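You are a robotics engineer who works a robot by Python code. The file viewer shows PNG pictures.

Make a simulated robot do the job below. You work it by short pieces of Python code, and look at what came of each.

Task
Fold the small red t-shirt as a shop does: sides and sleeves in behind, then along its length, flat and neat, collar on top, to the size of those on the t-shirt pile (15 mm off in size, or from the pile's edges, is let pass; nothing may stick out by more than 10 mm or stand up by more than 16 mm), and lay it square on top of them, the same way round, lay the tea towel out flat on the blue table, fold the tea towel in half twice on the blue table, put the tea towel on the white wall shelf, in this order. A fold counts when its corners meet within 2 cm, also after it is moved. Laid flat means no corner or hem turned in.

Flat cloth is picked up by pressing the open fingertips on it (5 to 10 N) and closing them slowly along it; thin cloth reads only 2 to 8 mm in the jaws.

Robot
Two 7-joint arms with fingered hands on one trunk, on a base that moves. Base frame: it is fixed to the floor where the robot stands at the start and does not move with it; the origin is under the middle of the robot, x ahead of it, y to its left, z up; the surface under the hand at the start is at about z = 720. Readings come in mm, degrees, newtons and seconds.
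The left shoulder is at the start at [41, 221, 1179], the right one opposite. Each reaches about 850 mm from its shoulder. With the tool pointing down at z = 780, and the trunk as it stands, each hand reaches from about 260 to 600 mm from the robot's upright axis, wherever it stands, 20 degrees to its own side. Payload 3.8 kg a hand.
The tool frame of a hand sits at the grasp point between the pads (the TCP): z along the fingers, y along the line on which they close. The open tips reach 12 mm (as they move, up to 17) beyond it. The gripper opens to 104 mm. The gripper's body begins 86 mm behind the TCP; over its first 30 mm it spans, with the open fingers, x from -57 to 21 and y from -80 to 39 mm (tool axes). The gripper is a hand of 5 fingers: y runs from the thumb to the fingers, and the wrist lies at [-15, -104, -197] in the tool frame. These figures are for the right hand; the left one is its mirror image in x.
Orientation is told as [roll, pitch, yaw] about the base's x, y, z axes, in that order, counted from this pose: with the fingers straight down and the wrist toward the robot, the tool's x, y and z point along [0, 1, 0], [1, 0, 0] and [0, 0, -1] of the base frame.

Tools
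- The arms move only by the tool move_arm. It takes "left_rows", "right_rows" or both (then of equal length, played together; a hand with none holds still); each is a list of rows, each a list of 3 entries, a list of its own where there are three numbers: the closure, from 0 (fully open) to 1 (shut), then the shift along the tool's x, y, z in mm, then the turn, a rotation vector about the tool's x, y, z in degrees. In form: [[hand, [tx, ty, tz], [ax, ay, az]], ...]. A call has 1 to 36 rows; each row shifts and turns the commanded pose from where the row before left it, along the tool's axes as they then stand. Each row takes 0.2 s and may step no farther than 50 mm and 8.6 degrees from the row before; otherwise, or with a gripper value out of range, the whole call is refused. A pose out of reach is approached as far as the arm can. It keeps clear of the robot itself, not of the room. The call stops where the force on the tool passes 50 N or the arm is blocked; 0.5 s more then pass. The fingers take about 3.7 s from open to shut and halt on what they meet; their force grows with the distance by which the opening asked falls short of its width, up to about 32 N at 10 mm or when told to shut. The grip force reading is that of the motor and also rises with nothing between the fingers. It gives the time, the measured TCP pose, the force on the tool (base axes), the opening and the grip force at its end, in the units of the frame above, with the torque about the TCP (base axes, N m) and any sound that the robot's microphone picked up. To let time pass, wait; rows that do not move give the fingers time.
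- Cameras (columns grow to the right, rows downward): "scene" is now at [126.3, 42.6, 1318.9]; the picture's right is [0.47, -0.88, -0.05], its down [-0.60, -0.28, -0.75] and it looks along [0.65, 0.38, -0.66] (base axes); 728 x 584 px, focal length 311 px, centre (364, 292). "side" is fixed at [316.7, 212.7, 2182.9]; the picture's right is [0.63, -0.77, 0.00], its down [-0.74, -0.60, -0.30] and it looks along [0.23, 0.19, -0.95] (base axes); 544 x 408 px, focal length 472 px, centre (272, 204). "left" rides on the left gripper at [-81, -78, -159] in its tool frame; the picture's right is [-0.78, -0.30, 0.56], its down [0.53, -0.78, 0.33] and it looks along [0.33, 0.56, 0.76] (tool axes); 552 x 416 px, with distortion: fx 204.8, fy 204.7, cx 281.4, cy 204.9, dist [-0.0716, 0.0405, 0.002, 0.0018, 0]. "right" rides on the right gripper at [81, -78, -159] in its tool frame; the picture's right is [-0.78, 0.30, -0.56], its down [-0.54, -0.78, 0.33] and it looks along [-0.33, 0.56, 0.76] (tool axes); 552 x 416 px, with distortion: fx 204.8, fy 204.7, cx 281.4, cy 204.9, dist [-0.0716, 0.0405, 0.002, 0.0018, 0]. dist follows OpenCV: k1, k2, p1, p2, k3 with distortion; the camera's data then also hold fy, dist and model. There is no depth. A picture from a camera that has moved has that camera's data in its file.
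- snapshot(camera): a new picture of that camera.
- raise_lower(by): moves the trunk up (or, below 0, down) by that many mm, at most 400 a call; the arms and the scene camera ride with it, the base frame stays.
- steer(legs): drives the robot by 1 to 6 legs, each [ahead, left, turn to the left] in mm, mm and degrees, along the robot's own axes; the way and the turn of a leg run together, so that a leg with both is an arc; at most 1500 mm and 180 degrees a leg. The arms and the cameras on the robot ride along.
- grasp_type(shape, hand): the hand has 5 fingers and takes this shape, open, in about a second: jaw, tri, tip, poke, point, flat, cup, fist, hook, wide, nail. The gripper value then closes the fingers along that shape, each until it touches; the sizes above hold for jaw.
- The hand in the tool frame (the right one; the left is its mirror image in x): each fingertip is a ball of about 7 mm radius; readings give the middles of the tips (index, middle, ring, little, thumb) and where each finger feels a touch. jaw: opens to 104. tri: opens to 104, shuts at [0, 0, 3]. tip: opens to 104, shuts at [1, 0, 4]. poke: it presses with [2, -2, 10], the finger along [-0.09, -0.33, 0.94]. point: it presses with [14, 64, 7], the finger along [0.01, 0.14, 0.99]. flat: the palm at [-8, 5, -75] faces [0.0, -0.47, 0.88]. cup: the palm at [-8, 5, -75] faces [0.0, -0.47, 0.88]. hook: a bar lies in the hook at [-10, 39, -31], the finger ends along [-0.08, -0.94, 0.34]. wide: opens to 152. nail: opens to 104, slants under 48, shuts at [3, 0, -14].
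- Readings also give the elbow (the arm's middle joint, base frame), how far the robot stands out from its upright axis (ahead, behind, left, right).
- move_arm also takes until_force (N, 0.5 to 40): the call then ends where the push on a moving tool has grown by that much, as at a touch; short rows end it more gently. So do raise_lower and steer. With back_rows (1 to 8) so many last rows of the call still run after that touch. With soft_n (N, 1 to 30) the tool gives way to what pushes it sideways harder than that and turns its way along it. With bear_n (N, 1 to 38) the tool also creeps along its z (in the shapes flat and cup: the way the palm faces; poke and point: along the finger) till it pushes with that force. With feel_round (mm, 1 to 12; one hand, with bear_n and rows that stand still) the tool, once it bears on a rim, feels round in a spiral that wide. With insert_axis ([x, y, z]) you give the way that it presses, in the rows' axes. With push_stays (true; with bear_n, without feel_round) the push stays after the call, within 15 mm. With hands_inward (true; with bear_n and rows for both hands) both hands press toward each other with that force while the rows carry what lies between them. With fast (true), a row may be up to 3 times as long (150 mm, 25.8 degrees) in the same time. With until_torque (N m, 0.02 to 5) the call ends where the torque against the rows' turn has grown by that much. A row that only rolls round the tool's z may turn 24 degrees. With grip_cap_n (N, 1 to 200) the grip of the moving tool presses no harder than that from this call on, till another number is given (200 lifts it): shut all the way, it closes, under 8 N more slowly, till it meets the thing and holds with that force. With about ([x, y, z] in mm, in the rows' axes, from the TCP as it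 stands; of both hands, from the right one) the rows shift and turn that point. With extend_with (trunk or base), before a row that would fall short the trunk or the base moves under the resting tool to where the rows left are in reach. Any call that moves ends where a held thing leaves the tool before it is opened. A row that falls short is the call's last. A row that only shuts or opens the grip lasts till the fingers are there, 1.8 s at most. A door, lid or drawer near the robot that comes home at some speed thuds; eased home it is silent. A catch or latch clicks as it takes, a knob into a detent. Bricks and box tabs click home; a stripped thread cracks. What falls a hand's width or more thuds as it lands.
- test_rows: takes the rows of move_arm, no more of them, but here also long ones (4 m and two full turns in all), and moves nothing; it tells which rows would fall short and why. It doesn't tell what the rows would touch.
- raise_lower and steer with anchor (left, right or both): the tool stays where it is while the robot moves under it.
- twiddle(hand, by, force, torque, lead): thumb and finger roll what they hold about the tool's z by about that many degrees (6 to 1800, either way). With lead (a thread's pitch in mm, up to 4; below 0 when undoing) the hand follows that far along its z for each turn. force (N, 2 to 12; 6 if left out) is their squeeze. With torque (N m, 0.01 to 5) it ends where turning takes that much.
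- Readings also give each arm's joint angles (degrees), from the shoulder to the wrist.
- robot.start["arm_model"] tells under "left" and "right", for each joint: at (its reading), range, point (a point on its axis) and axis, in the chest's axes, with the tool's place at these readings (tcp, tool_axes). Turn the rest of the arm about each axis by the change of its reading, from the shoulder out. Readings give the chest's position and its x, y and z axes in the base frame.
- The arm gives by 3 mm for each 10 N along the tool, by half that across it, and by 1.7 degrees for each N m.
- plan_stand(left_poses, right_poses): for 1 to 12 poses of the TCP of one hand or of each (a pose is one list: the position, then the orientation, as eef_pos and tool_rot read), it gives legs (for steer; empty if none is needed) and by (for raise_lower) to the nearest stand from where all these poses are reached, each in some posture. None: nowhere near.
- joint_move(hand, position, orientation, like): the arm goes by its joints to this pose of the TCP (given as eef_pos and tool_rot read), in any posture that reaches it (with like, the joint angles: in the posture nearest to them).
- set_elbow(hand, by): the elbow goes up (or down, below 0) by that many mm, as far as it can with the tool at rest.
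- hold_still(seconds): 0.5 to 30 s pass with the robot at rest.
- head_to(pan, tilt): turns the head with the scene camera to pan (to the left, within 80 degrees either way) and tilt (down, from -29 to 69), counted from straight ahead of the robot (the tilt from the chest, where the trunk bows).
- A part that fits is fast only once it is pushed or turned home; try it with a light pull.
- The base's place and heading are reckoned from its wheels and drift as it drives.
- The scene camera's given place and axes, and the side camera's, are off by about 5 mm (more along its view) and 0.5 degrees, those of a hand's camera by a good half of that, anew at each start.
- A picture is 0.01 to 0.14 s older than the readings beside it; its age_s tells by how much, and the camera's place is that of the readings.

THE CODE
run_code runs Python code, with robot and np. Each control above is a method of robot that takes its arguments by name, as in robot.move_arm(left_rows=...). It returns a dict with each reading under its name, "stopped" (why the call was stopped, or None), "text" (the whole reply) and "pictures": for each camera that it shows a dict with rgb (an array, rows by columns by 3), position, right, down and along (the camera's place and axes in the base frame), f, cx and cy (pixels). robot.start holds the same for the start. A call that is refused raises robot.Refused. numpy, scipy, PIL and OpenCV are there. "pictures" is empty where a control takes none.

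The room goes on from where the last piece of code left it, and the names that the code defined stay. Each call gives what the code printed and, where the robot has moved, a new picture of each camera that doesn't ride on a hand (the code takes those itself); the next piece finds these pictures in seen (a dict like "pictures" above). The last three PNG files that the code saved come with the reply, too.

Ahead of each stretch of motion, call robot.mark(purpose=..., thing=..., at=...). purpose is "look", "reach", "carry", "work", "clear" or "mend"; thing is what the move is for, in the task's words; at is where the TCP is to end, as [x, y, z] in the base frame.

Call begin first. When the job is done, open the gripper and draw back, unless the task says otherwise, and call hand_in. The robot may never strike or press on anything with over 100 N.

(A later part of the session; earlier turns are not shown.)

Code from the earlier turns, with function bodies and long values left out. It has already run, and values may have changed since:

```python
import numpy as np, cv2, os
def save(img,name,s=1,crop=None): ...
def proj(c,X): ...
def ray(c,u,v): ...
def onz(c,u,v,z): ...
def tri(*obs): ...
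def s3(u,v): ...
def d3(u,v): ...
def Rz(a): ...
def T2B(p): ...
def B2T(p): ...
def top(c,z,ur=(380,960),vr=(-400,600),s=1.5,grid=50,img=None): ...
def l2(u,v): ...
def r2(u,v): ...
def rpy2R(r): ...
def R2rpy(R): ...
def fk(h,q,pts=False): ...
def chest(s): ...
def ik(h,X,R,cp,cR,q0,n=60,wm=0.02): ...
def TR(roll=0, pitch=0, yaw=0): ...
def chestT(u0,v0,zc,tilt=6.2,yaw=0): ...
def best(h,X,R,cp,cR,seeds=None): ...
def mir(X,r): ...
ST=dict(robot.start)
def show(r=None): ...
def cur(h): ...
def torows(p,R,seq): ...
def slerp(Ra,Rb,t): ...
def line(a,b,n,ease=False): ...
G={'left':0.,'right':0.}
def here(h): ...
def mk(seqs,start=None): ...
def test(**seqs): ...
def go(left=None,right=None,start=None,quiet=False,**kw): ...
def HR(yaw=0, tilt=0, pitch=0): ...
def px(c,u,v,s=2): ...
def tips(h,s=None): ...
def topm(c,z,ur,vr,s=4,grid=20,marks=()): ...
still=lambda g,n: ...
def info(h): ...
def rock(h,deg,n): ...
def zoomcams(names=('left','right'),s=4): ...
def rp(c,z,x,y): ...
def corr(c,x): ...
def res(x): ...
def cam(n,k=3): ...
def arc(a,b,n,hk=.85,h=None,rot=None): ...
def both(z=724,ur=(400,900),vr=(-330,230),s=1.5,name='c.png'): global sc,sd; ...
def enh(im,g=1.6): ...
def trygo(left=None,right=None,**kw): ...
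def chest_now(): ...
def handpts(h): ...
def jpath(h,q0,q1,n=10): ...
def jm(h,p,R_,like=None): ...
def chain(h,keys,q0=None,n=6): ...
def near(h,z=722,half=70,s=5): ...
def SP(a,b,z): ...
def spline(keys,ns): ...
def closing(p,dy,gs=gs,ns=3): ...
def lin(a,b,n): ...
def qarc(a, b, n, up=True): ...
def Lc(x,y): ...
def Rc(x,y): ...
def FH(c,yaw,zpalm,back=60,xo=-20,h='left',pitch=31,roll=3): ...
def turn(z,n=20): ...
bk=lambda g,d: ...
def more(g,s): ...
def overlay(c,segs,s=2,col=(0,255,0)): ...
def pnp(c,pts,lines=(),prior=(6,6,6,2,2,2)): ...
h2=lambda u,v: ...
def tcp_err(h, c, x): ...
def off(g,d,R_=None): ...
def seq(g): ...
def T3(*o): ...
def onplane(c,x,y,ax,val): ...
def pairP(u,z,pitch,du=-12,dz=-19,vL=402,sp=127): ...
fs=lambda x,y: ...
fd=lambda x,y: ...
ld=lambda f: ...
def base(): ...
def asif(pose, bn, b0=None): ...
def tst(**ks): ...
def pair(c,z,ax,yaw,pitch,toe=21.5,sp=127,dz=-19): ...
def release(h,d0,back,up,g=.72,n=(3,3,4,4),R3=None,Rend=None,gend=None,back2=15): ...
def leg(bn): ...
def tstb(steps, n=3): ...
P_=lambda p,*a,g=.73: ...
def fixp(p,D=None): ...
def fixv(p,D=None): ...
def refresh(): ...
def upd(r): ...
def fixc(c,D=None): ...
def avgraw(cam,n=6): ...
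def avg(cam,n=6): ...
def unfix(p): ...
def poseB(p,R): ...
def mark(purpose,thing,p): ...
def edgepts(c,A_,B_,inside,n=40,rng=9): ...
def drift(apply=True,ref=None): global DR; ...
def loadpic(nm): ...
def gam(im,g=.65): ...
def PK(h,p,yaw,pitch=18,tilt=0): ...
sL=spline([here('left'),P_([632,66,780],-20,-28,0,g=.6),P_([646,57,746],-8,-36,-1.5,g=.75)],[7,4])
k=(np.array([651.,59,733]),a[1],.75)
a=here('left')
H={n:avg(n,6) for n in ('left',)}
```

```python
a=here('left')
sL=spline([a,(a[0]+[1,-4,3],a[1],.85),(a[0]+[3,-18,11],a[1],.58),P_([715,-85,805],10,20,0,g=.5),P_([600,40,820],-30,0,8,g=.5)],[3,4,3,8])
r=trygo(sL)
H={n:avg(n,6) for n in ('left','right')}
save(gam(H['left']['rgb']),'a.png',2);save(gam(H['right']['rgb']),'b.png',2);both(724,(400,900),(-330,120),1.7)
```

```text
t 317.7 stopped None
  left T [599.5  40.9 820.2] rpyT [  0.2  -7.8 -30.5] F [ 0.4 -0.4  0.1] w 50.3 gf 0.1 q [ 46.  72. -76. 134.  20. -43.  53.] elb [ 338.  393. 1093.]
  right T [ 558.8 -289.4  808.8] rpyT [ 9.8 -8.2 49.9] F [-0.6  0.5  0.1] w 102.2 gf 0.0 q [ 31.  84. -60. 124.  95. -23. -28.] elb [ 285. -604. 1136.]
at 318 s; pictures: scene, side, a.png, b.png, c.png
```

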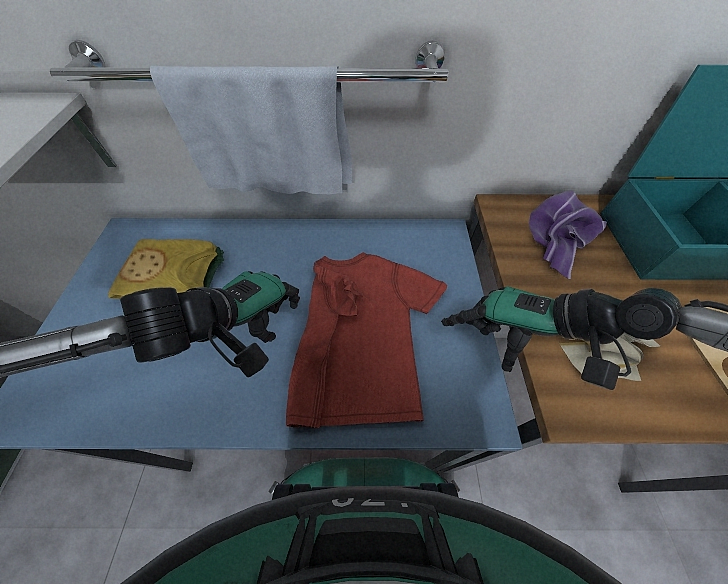

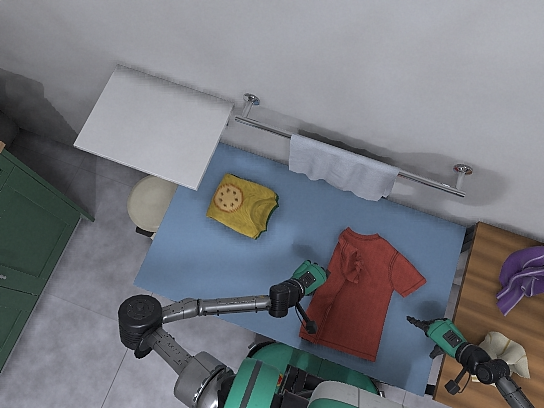

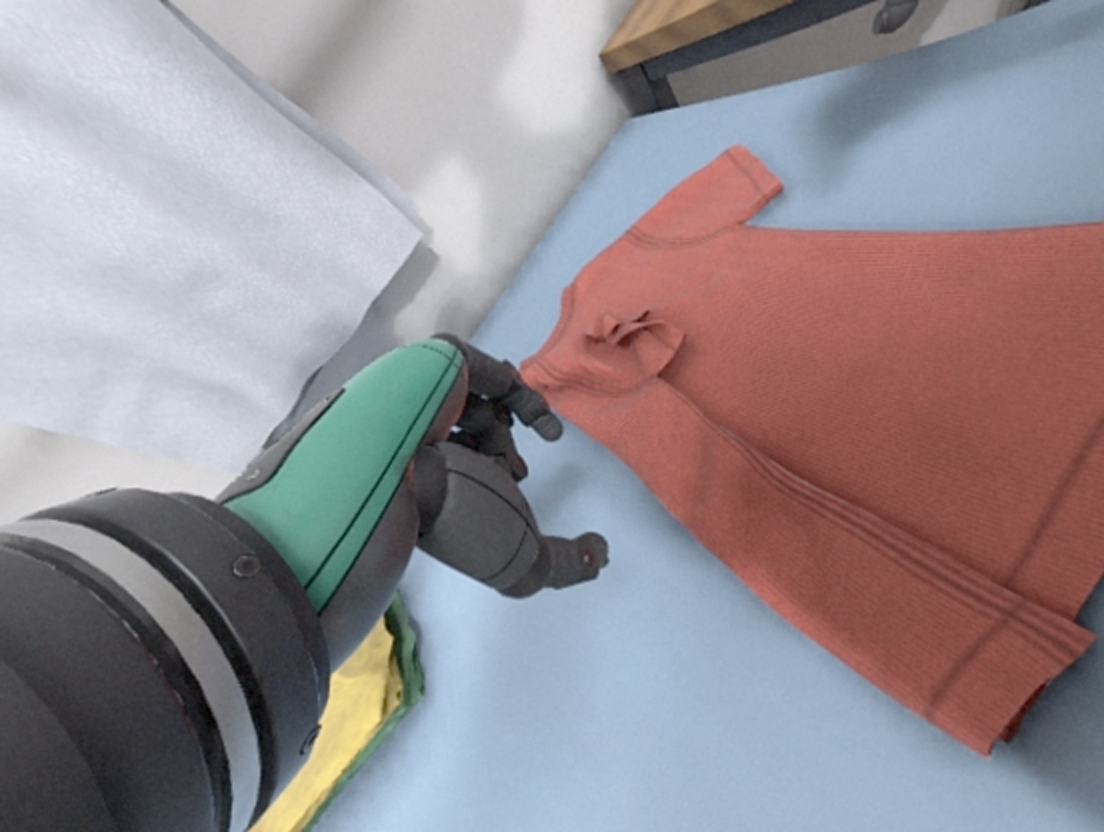

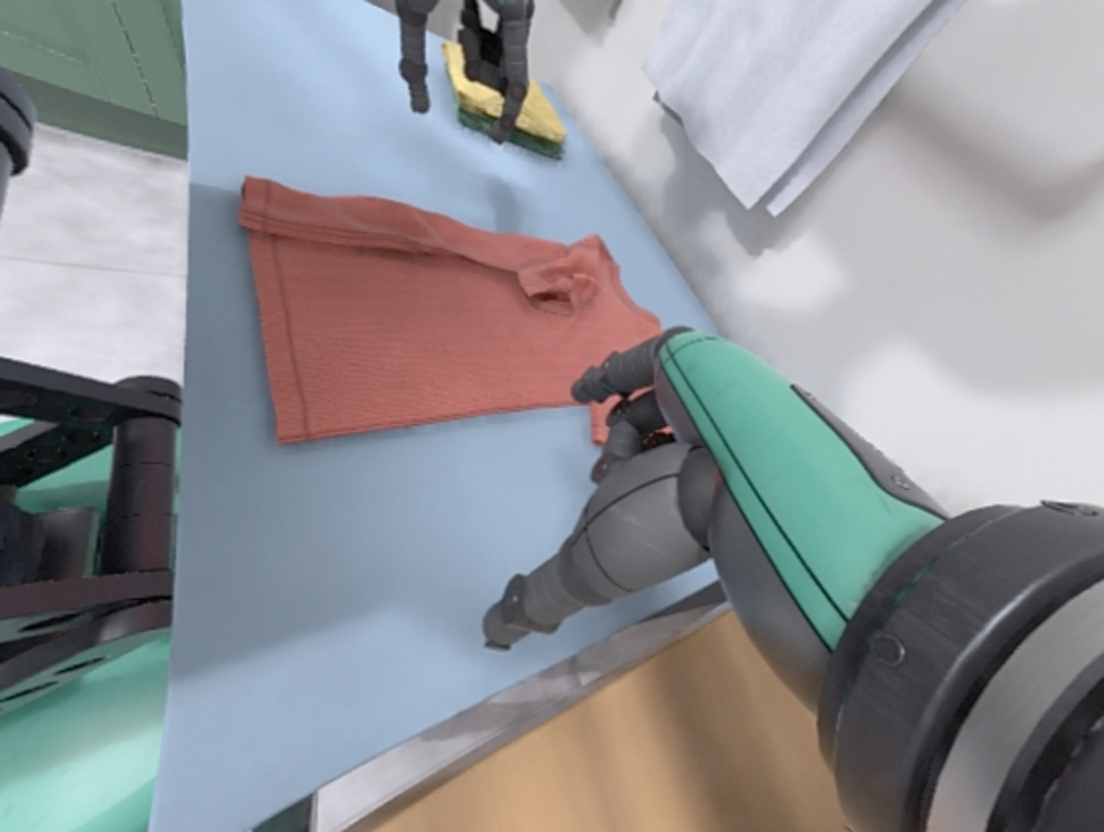

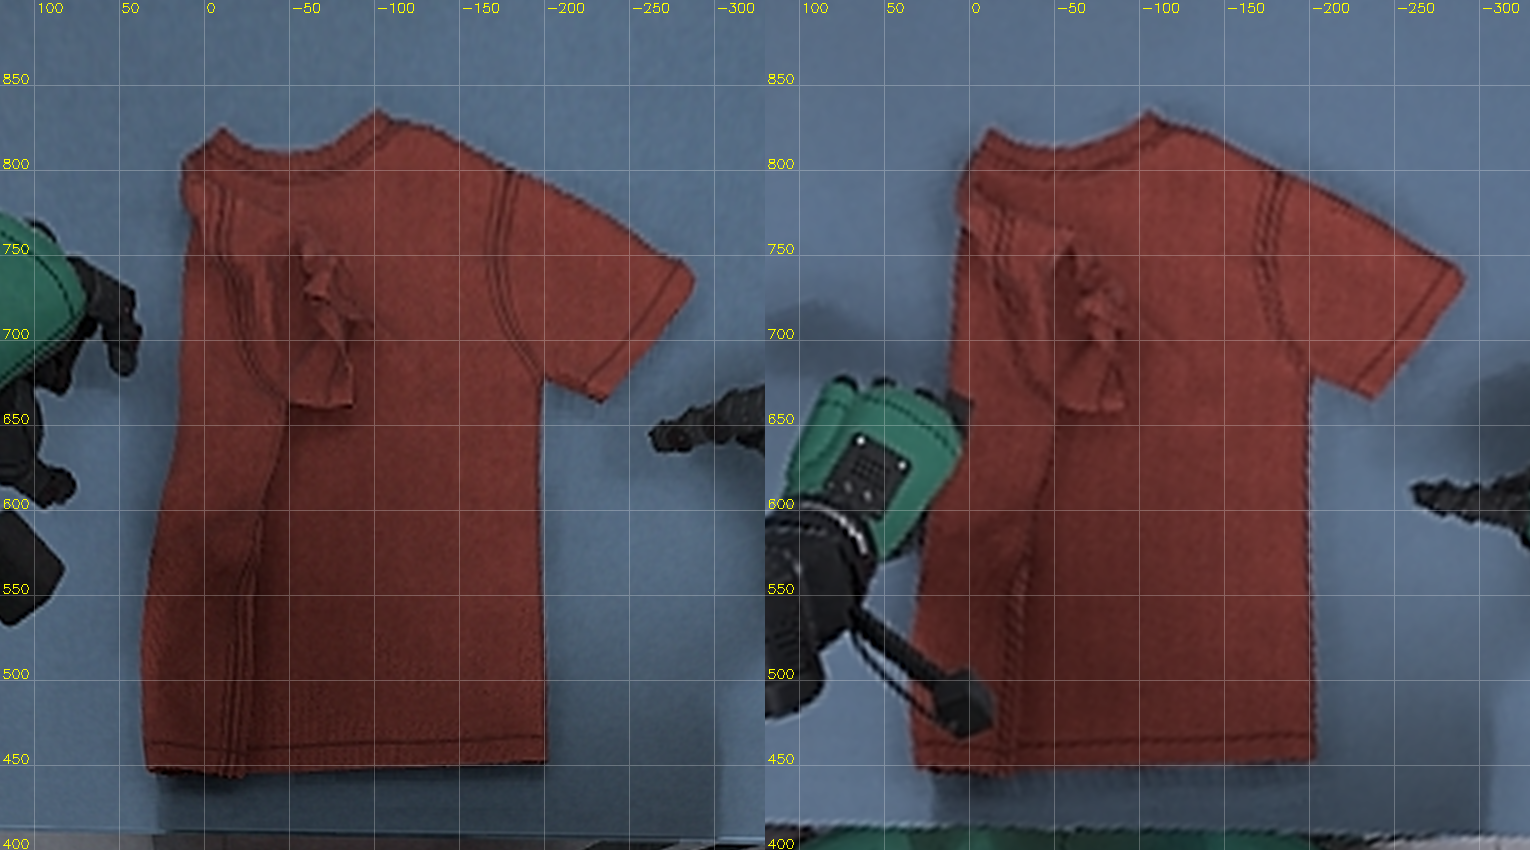

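```python
for h in ('left','right'):
    upd(robot.grasp_type(shape='poke',hand=h));G[h]=0.
mark('mend','small red t-shirt: smooth the left sleeve and shoulder',[738,-120,730])
kL=[PK('left',[700,20,775],-55,24),PK('left',[735,2,752],-65,28)]
kR=[PK('right',[680,-160,775],58,20),PK('right',[728,-125,745],62,22)]
print(tst(left=kL+[PK('left',[735,20,724],-65,28)]*3,right=kR+[PK('right',[728,-125,722],62,22),PK('right',[728,-60,724],64,30),PK('right',[738,-125,722],62,22)]))
r=trygo(spline([here('left')]+kL,[6,3]),spline([here('right')]+kR,[6,3]))
H={n:avg(n,6) for n in ('left','right')}
save(gam(H['left']['rgb']),'a.png',4,(180,90,450,320));save(gam(H['right']['rgb']),'b.png',4,(90,60,360,290));save(np.hstack([near('left',728),near('right',726)]),'c.png')
```

```text
every row is in reach
t 323.4 stopped None
  left T [737.9   5.3 762. ] rpyT [  0.1 -28.4 -64.8] F [ 0.2 -0.9  0. ] w 0.0 gf 0.0 q [  87.   42. -130.   80.   41.   29.   35.] elb [ 481.  303. 1124.]
  right T [ 725.2 -131.2  753.9] rpyT [  0.1 -21.7  62.2] F [-0.6  0.8  0.2] w 0.0 gf 0.0 q [ 41.  38. -61.  85.  93. -28. -52.] elb [ 403. -475.  987.]
at 323 s; pictures: scene, side, a.png, b.png, c.png
```

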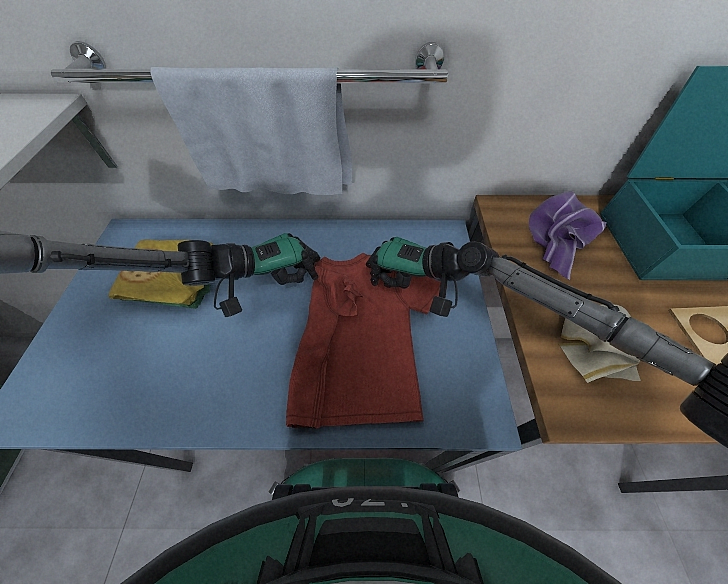

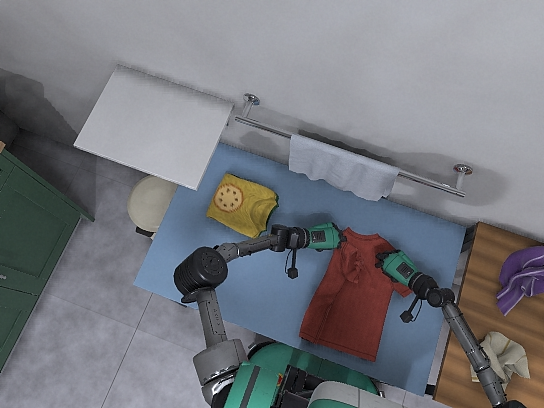

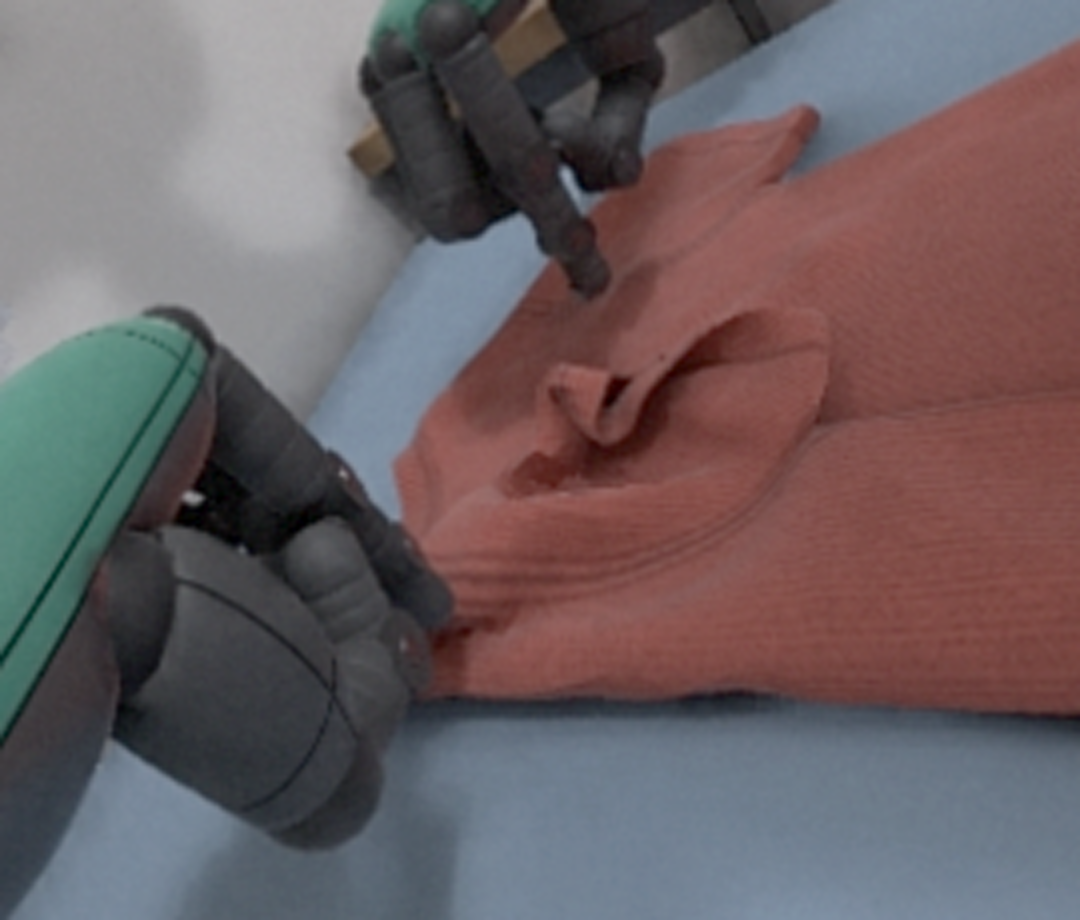

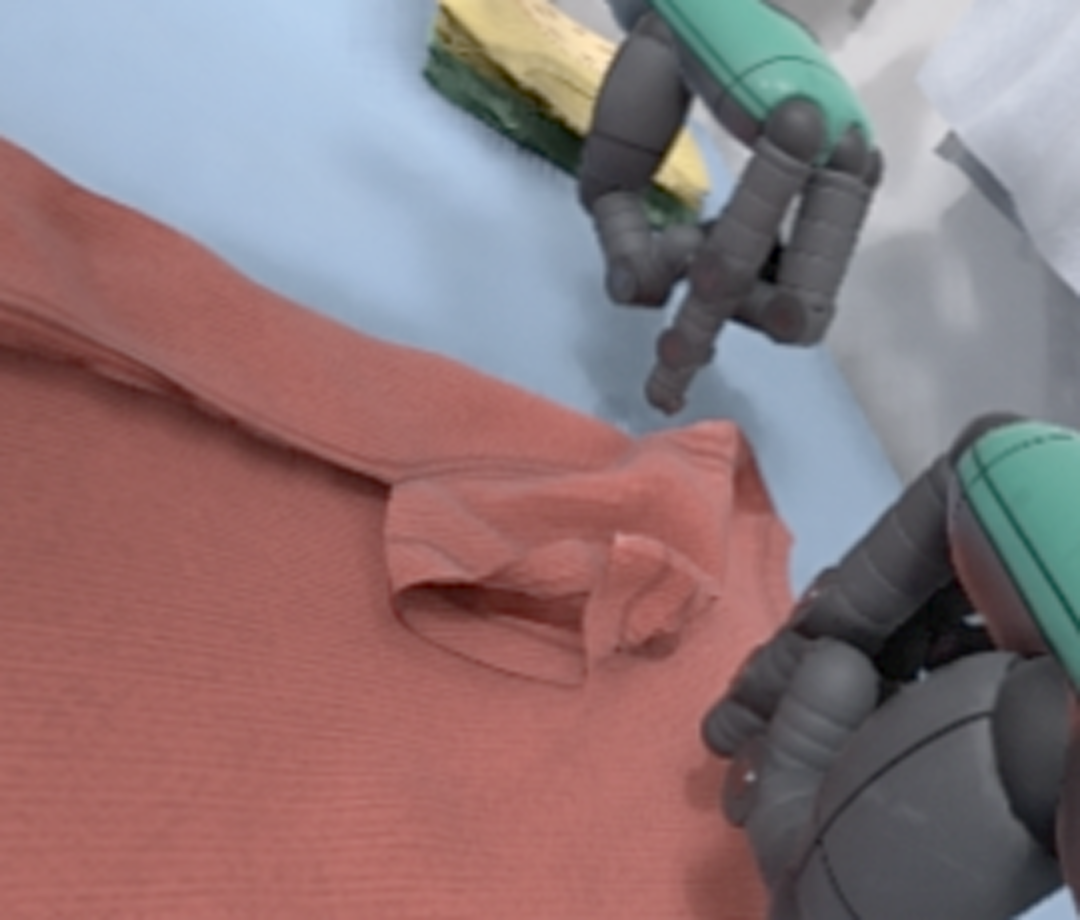

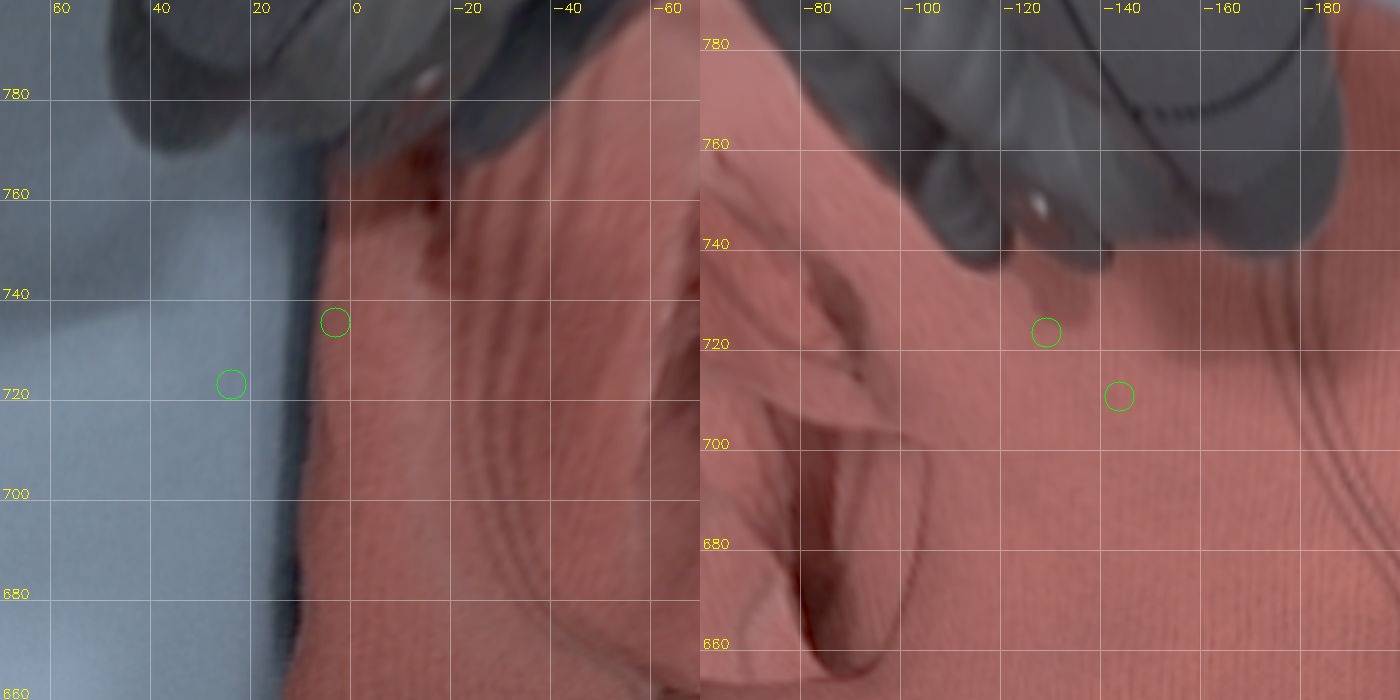

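```python
r=go(lin(here('left'),PK('left',[733,-5,728],-65,28),3),lin(here('right'),PK('right',[724,-130,722],62,22),3),quiet=True)
a=here('left');b=here('right')
r=go([a]*3+line(a,off(a,[0,21,0]),7,True),[b]*10,bear_n=3.5,quiet=True);info('left');info('right')
b=here('right')
r=trygo(right=spline([b,off(b,[0,0,20]),PK('right',[726,-90,765],63,27),PK('right',[727,-72,760],64,30)],[2,3,2]))
H={n:avg(n,6) for n in ('left','right')}
save(gam(H['left']['rgb']),'a.png',4,(180,90,450,320));save(gam(H['right']['rgb']),'b.png',4,(140,100,410,330));both(726,(600,860),(-200,80),2.8)
```

```text
left Ftool [-0.6  5.1 -4.1] Mtool [ 0.084 -0.048 -0.003] tips [[-1.8, -1.2, 3.3], [-5.5, -4.0, -40.9]] tipz [730.9 768.7] touch None
  right Ftool [ 1.1  1.4 -3. ] Mtool [ 0.041 -0.083  0.053] tips [[1.9, 0.3, 2.8], [7.0, -3.0, -41.2]] tipz [723.3 762.9] touch None
t 328.9 stopped None
  left T [735.7  17.1 734.4] rpyT [ -0.1 -27.8 -65.2] F [-0.4 -2.1  5.8] w 0.0 gf 0.1 q [  81.   41. -127.   74.   36.   32.   38.] elb [ 478.  299. 1103.]
  right T [728.6 -74.3 767.5] rpyT [ -0.3 -30.   64.4] F [-0.   0.5  0. ] w 0.0 gf 0.0 q [ 37.  30. -56.  82.  99. -27. -64.] elb [ 401. -441.  962.]
at 329 s; pictures: scene, side, a.png, b.png, c.png
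```

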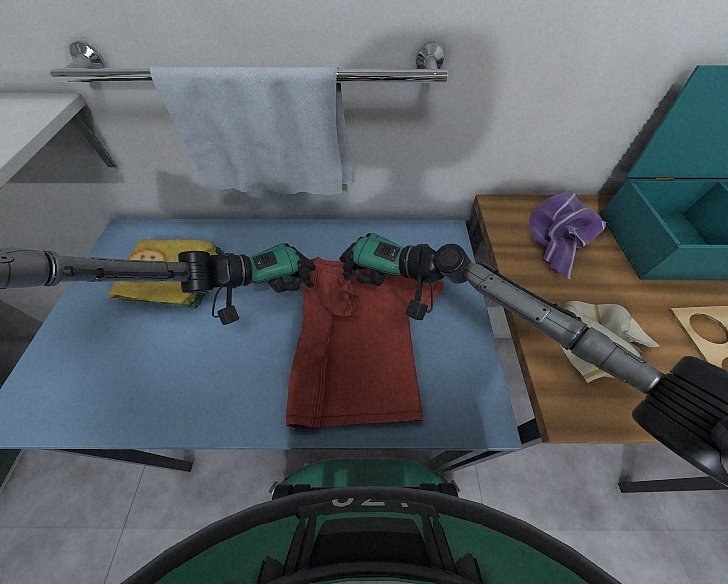

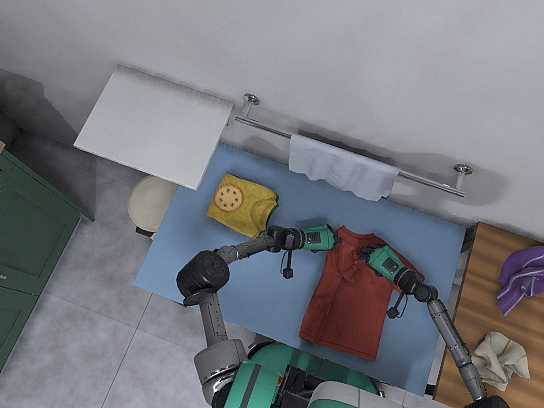

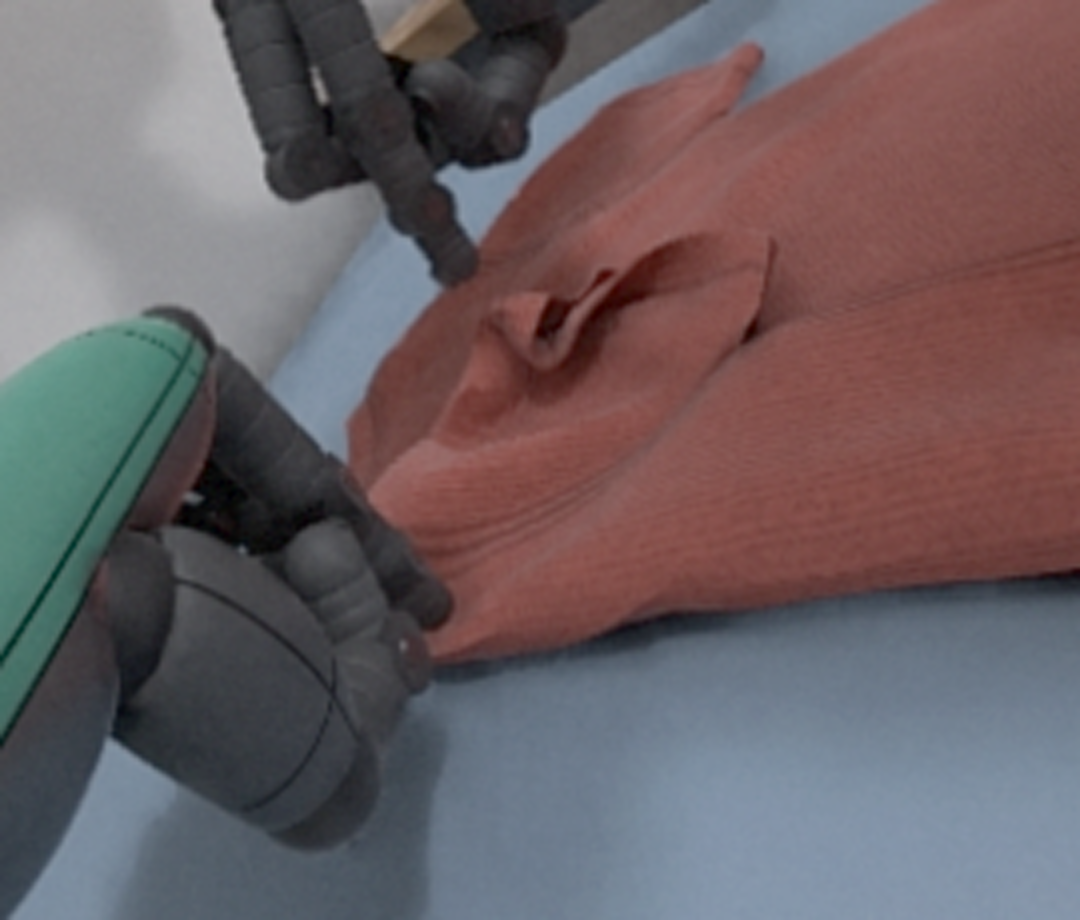

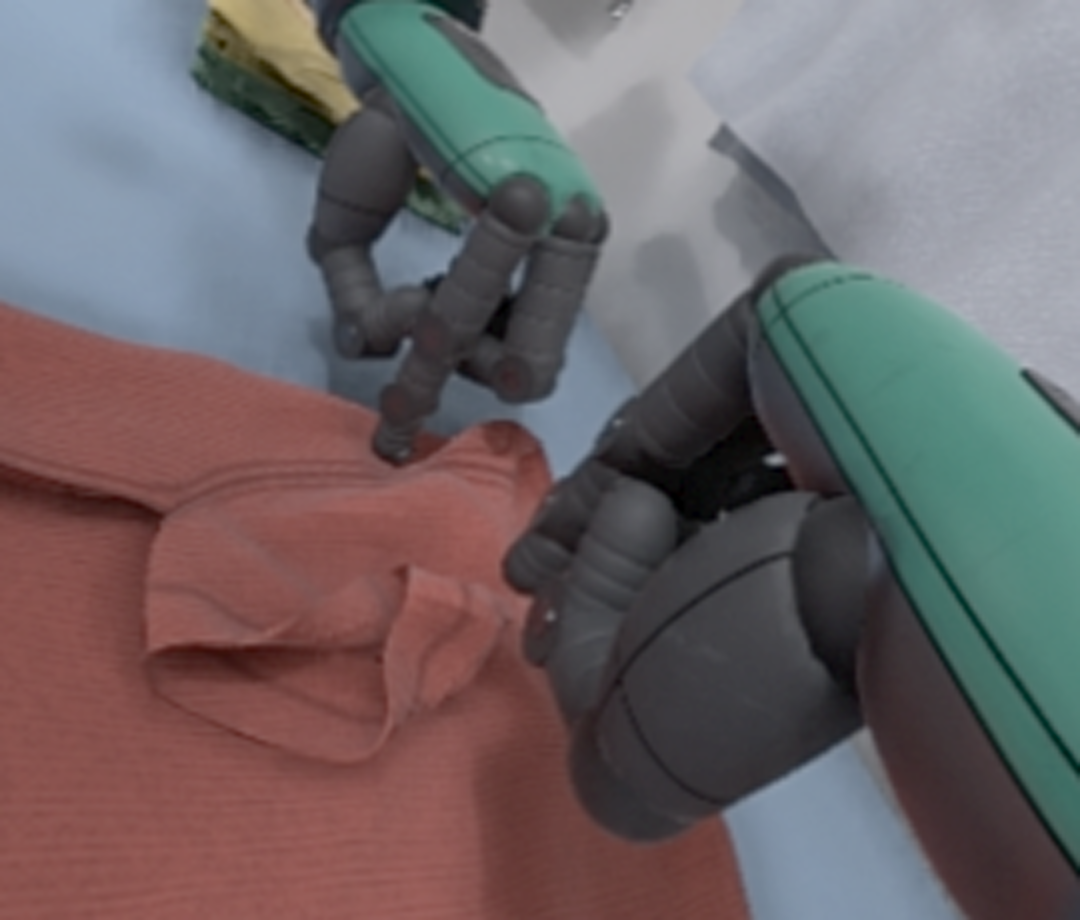

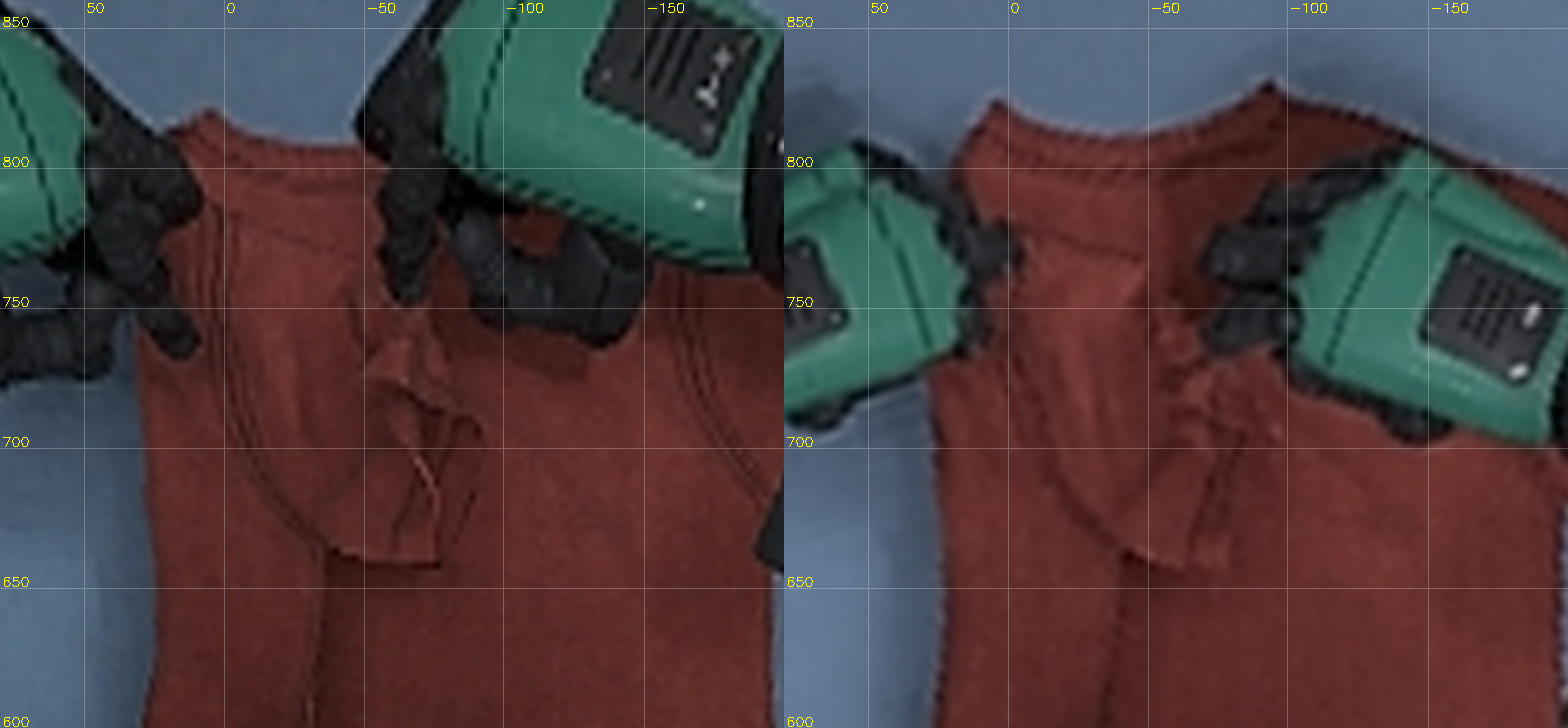

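```python
r=go(right=spline([here('right'),PK('right',[726,-62,748],64,30),PK('right',[727,-64,727],64,30)],[2,3]),quiet=True)
b=here('right');z0=tips('right')[0][2]-7
e=PK('right',[738,-126,z0-2],62,22)
r=go(right=[b]*3+line(b,e,13,True),bear_n=2.5,quiet=True);info('right');info('left')
b=here('right')
r=trygo(right=spline([b,off(b,[0,-1,18]),off(b,[-5,-15,42])],[2,2]))
H={n:avg(n,6) for n in ('left','right')}
save(gam(H['left']['rgb']),'a.png',4,(180,90,450,320));save(gam(H['right']['rgb']),'b.png',4,(90,100,360,330));both(724,(400,900),(-330,120),1.7)
```

```text
right Ftool [ 1.5  2.3 -2.4] Mtool [ 0.098 -0.046  0.046] tips [[2.3, -4.2, 1.3], [7.0, -3.0, -41.2]] tipz [723.8 763.6] touch None
  left Ftool [-0.1  3.1 -2.9] Mtool [ 0.014 -0.03  -0.004] tips [[-1.9, 4.5, 3.7], [-5.5, -4.0, -40.9]] tipz [732.7 768.2] touch None
t 335.9 stopped None
  left T [735.9  17.7 734. ] rpyT [ -0.1 -27.8 -65.2] F [ 0.7 -1.4  4.1] w 0.0 gf 0.0 q [  81.   41. -127.   74.   36.   32.   38.] elb [ 478.  299. 1103.]
  right T [ 736.7 -143.   767.9] rpyT [ -0.3 -22.4  62.1] F [-0.5  0.3 -0.1] w 0.0 gf 0.0 q [ 40.  38. -56.  85.  93. -31. -53.] elb [ 399. -476.  984.]
at 336 s; pictures: scene, side, a.png, b.png, c.png
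```

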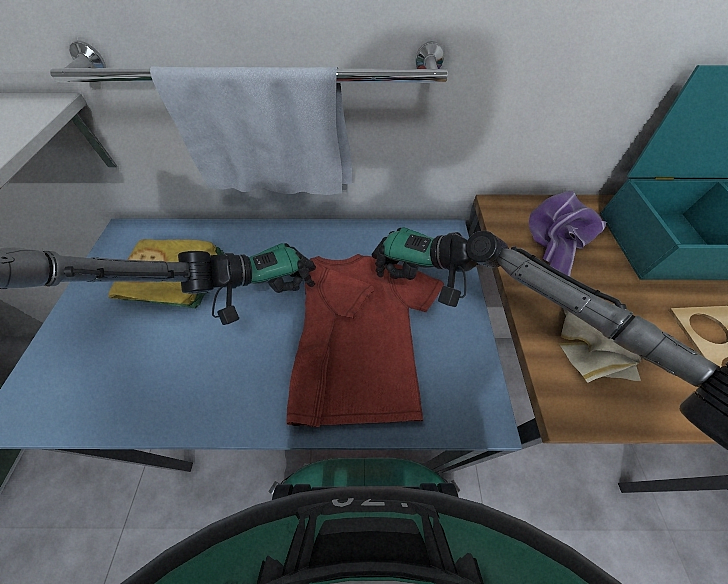

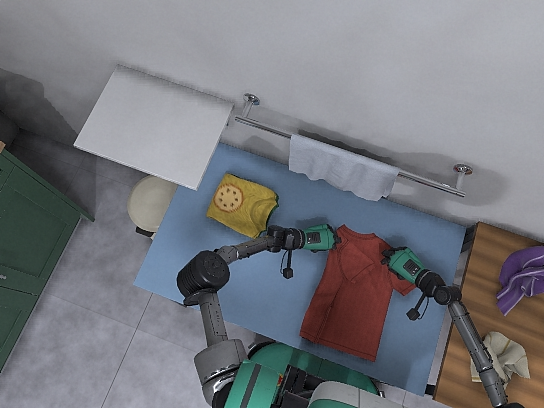

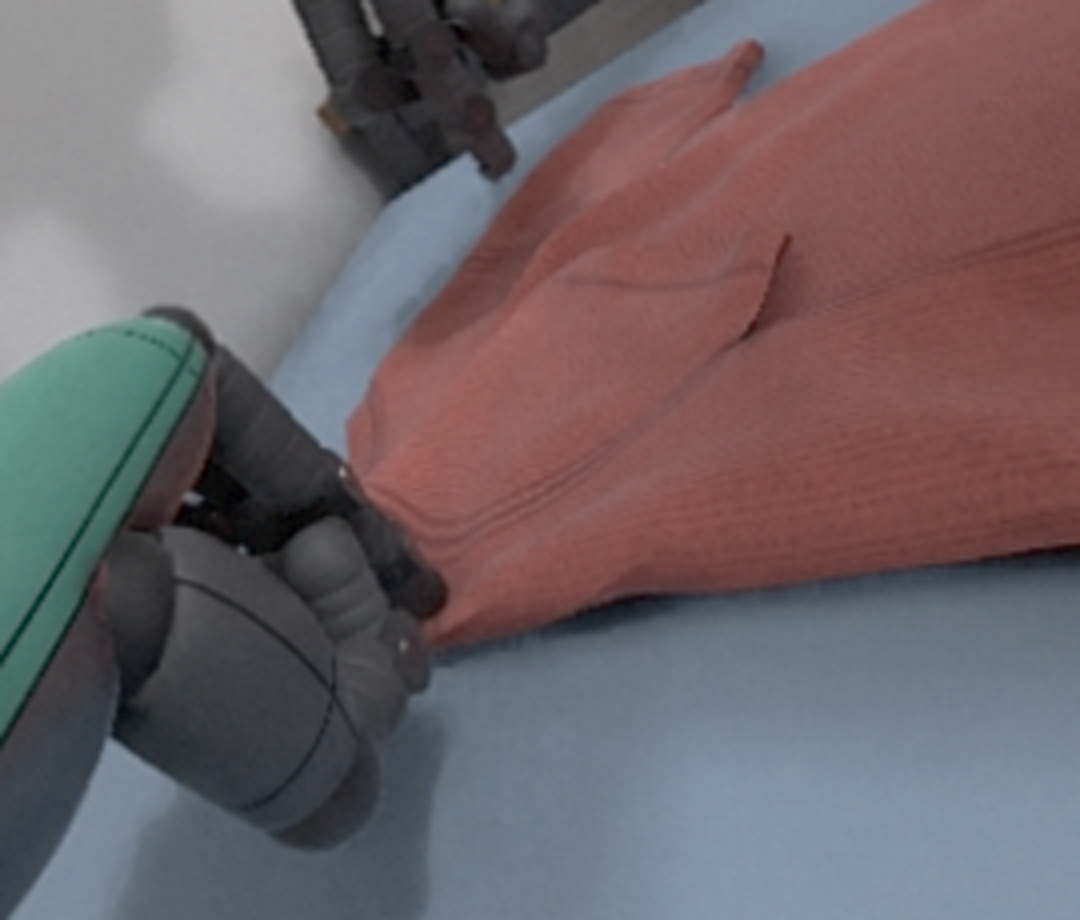

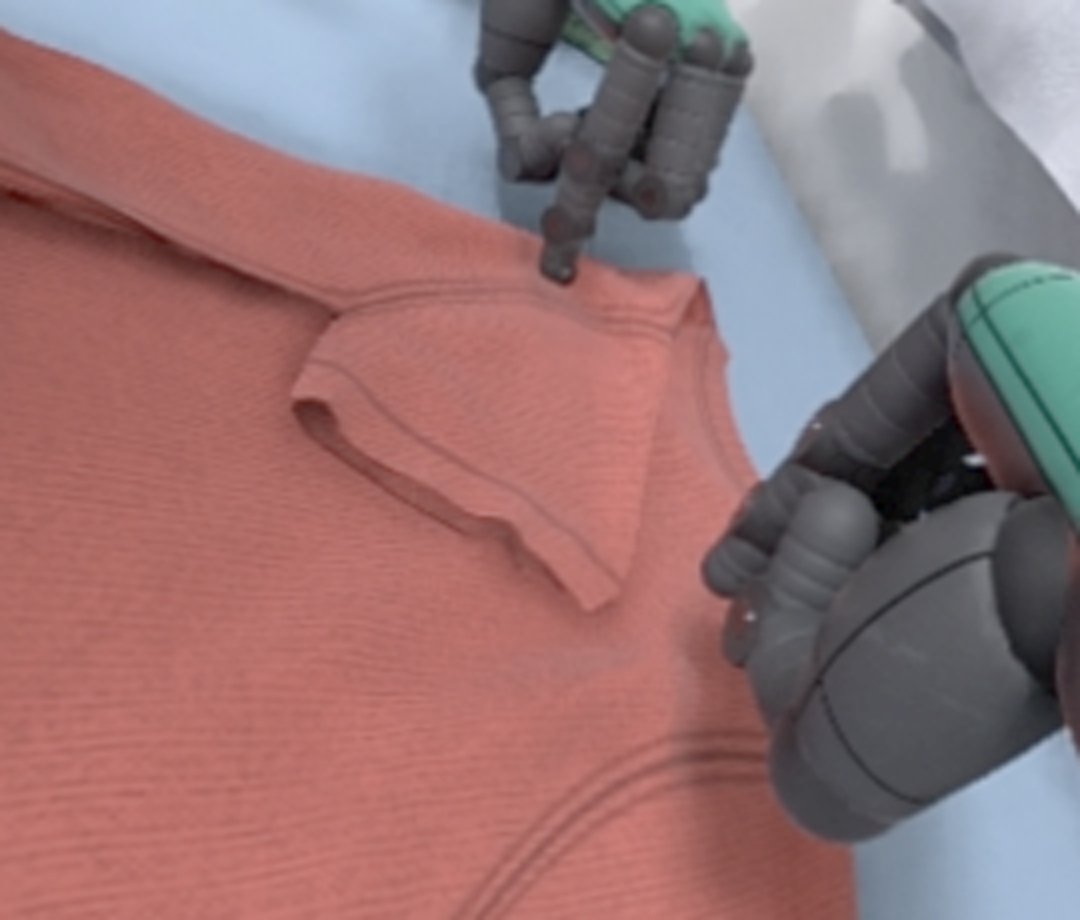

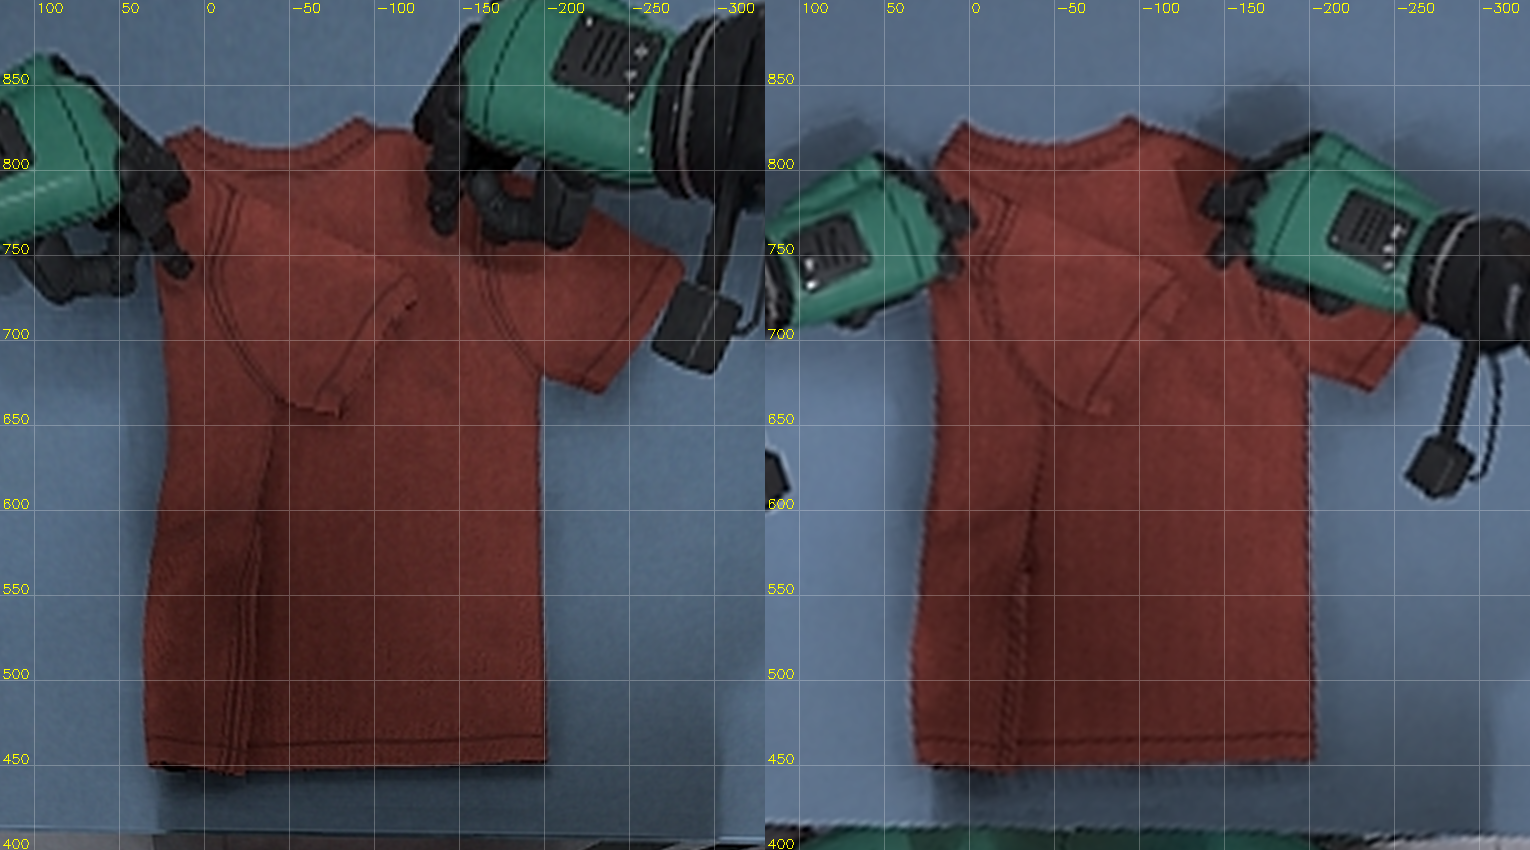

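```python
a=here('left');b=here('right')
sL=spline([a,off(a,[0,0,18]),PK('left',[665,6,752],-72,24),PK('left',[648,2,729],-75,22)],[2,3,3])
sR=spline([b,PK('right',[700,-150,750],66,20),PK('right',[690,-152,723],68,18)],[5,3])
r=trygo(sL,sR,quiet=True)
b=here('right');r=go(right=[b]*5,bear_n=6,quiet=True)
a=here('left');r=go(left=[a]*3+line(a,off(a,[-2,23,0]),7,True),bear_n=3,quiet=True);info('left');info('right')
a=here('left')
r=trygo(spline([a,off(a,[0,0,18]),PK('left',[750,14,754],-68,24),PK('left',[768,8,745],-66,24)],[2,4,2]))
H={n:avg(n,6) for n in ('left','right')}
save(near('left',728),'a.png');save(gam(H['right']['rgb']),'b.png',4,(90,60,360,290));both(724,(400,900),(-330,120),1.7)
```

```text
left Ftool [ 0.1  3.7 -1.9] Mtool [ 0.017 -0.027  0.   ] tips [[-1.8, 1.0, 3.2], [-6.6, -2.8, -41.4]] tipz [731.7 771.6] touch None
  right Ftool [ 1.6  2.4 -5. ] Mtool [ 0.117 -0.072  0.04 ] tips [[3.8, -8.5, -0.6], [7.0, -3.0, -41.2]] tipz [723.9 764.2] touch None
t 343.8 stopped None
  left T [769.3  12.1 752.6] rpyT [ -0.3 -24.  -65.6] F [ 0.2 -0.5  0.6] w 0.0 gf 0.0 q [  83.   38. -123.   69.   20.   30.   55.] elb [ 489.  286. 1109.]
  right T [ 692.8 -153.5  725.9] rpyT [  0.3 -18.   67.5] F [-0.9 -0.2  4.2] w 0.0 gf 0.0 q [ 36.  39. -57.  85.  94. -35. -60.] elb [ 383. -482.  979.]
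at 344 s; pictures: scene, side, a.png, b.png, c.png
```

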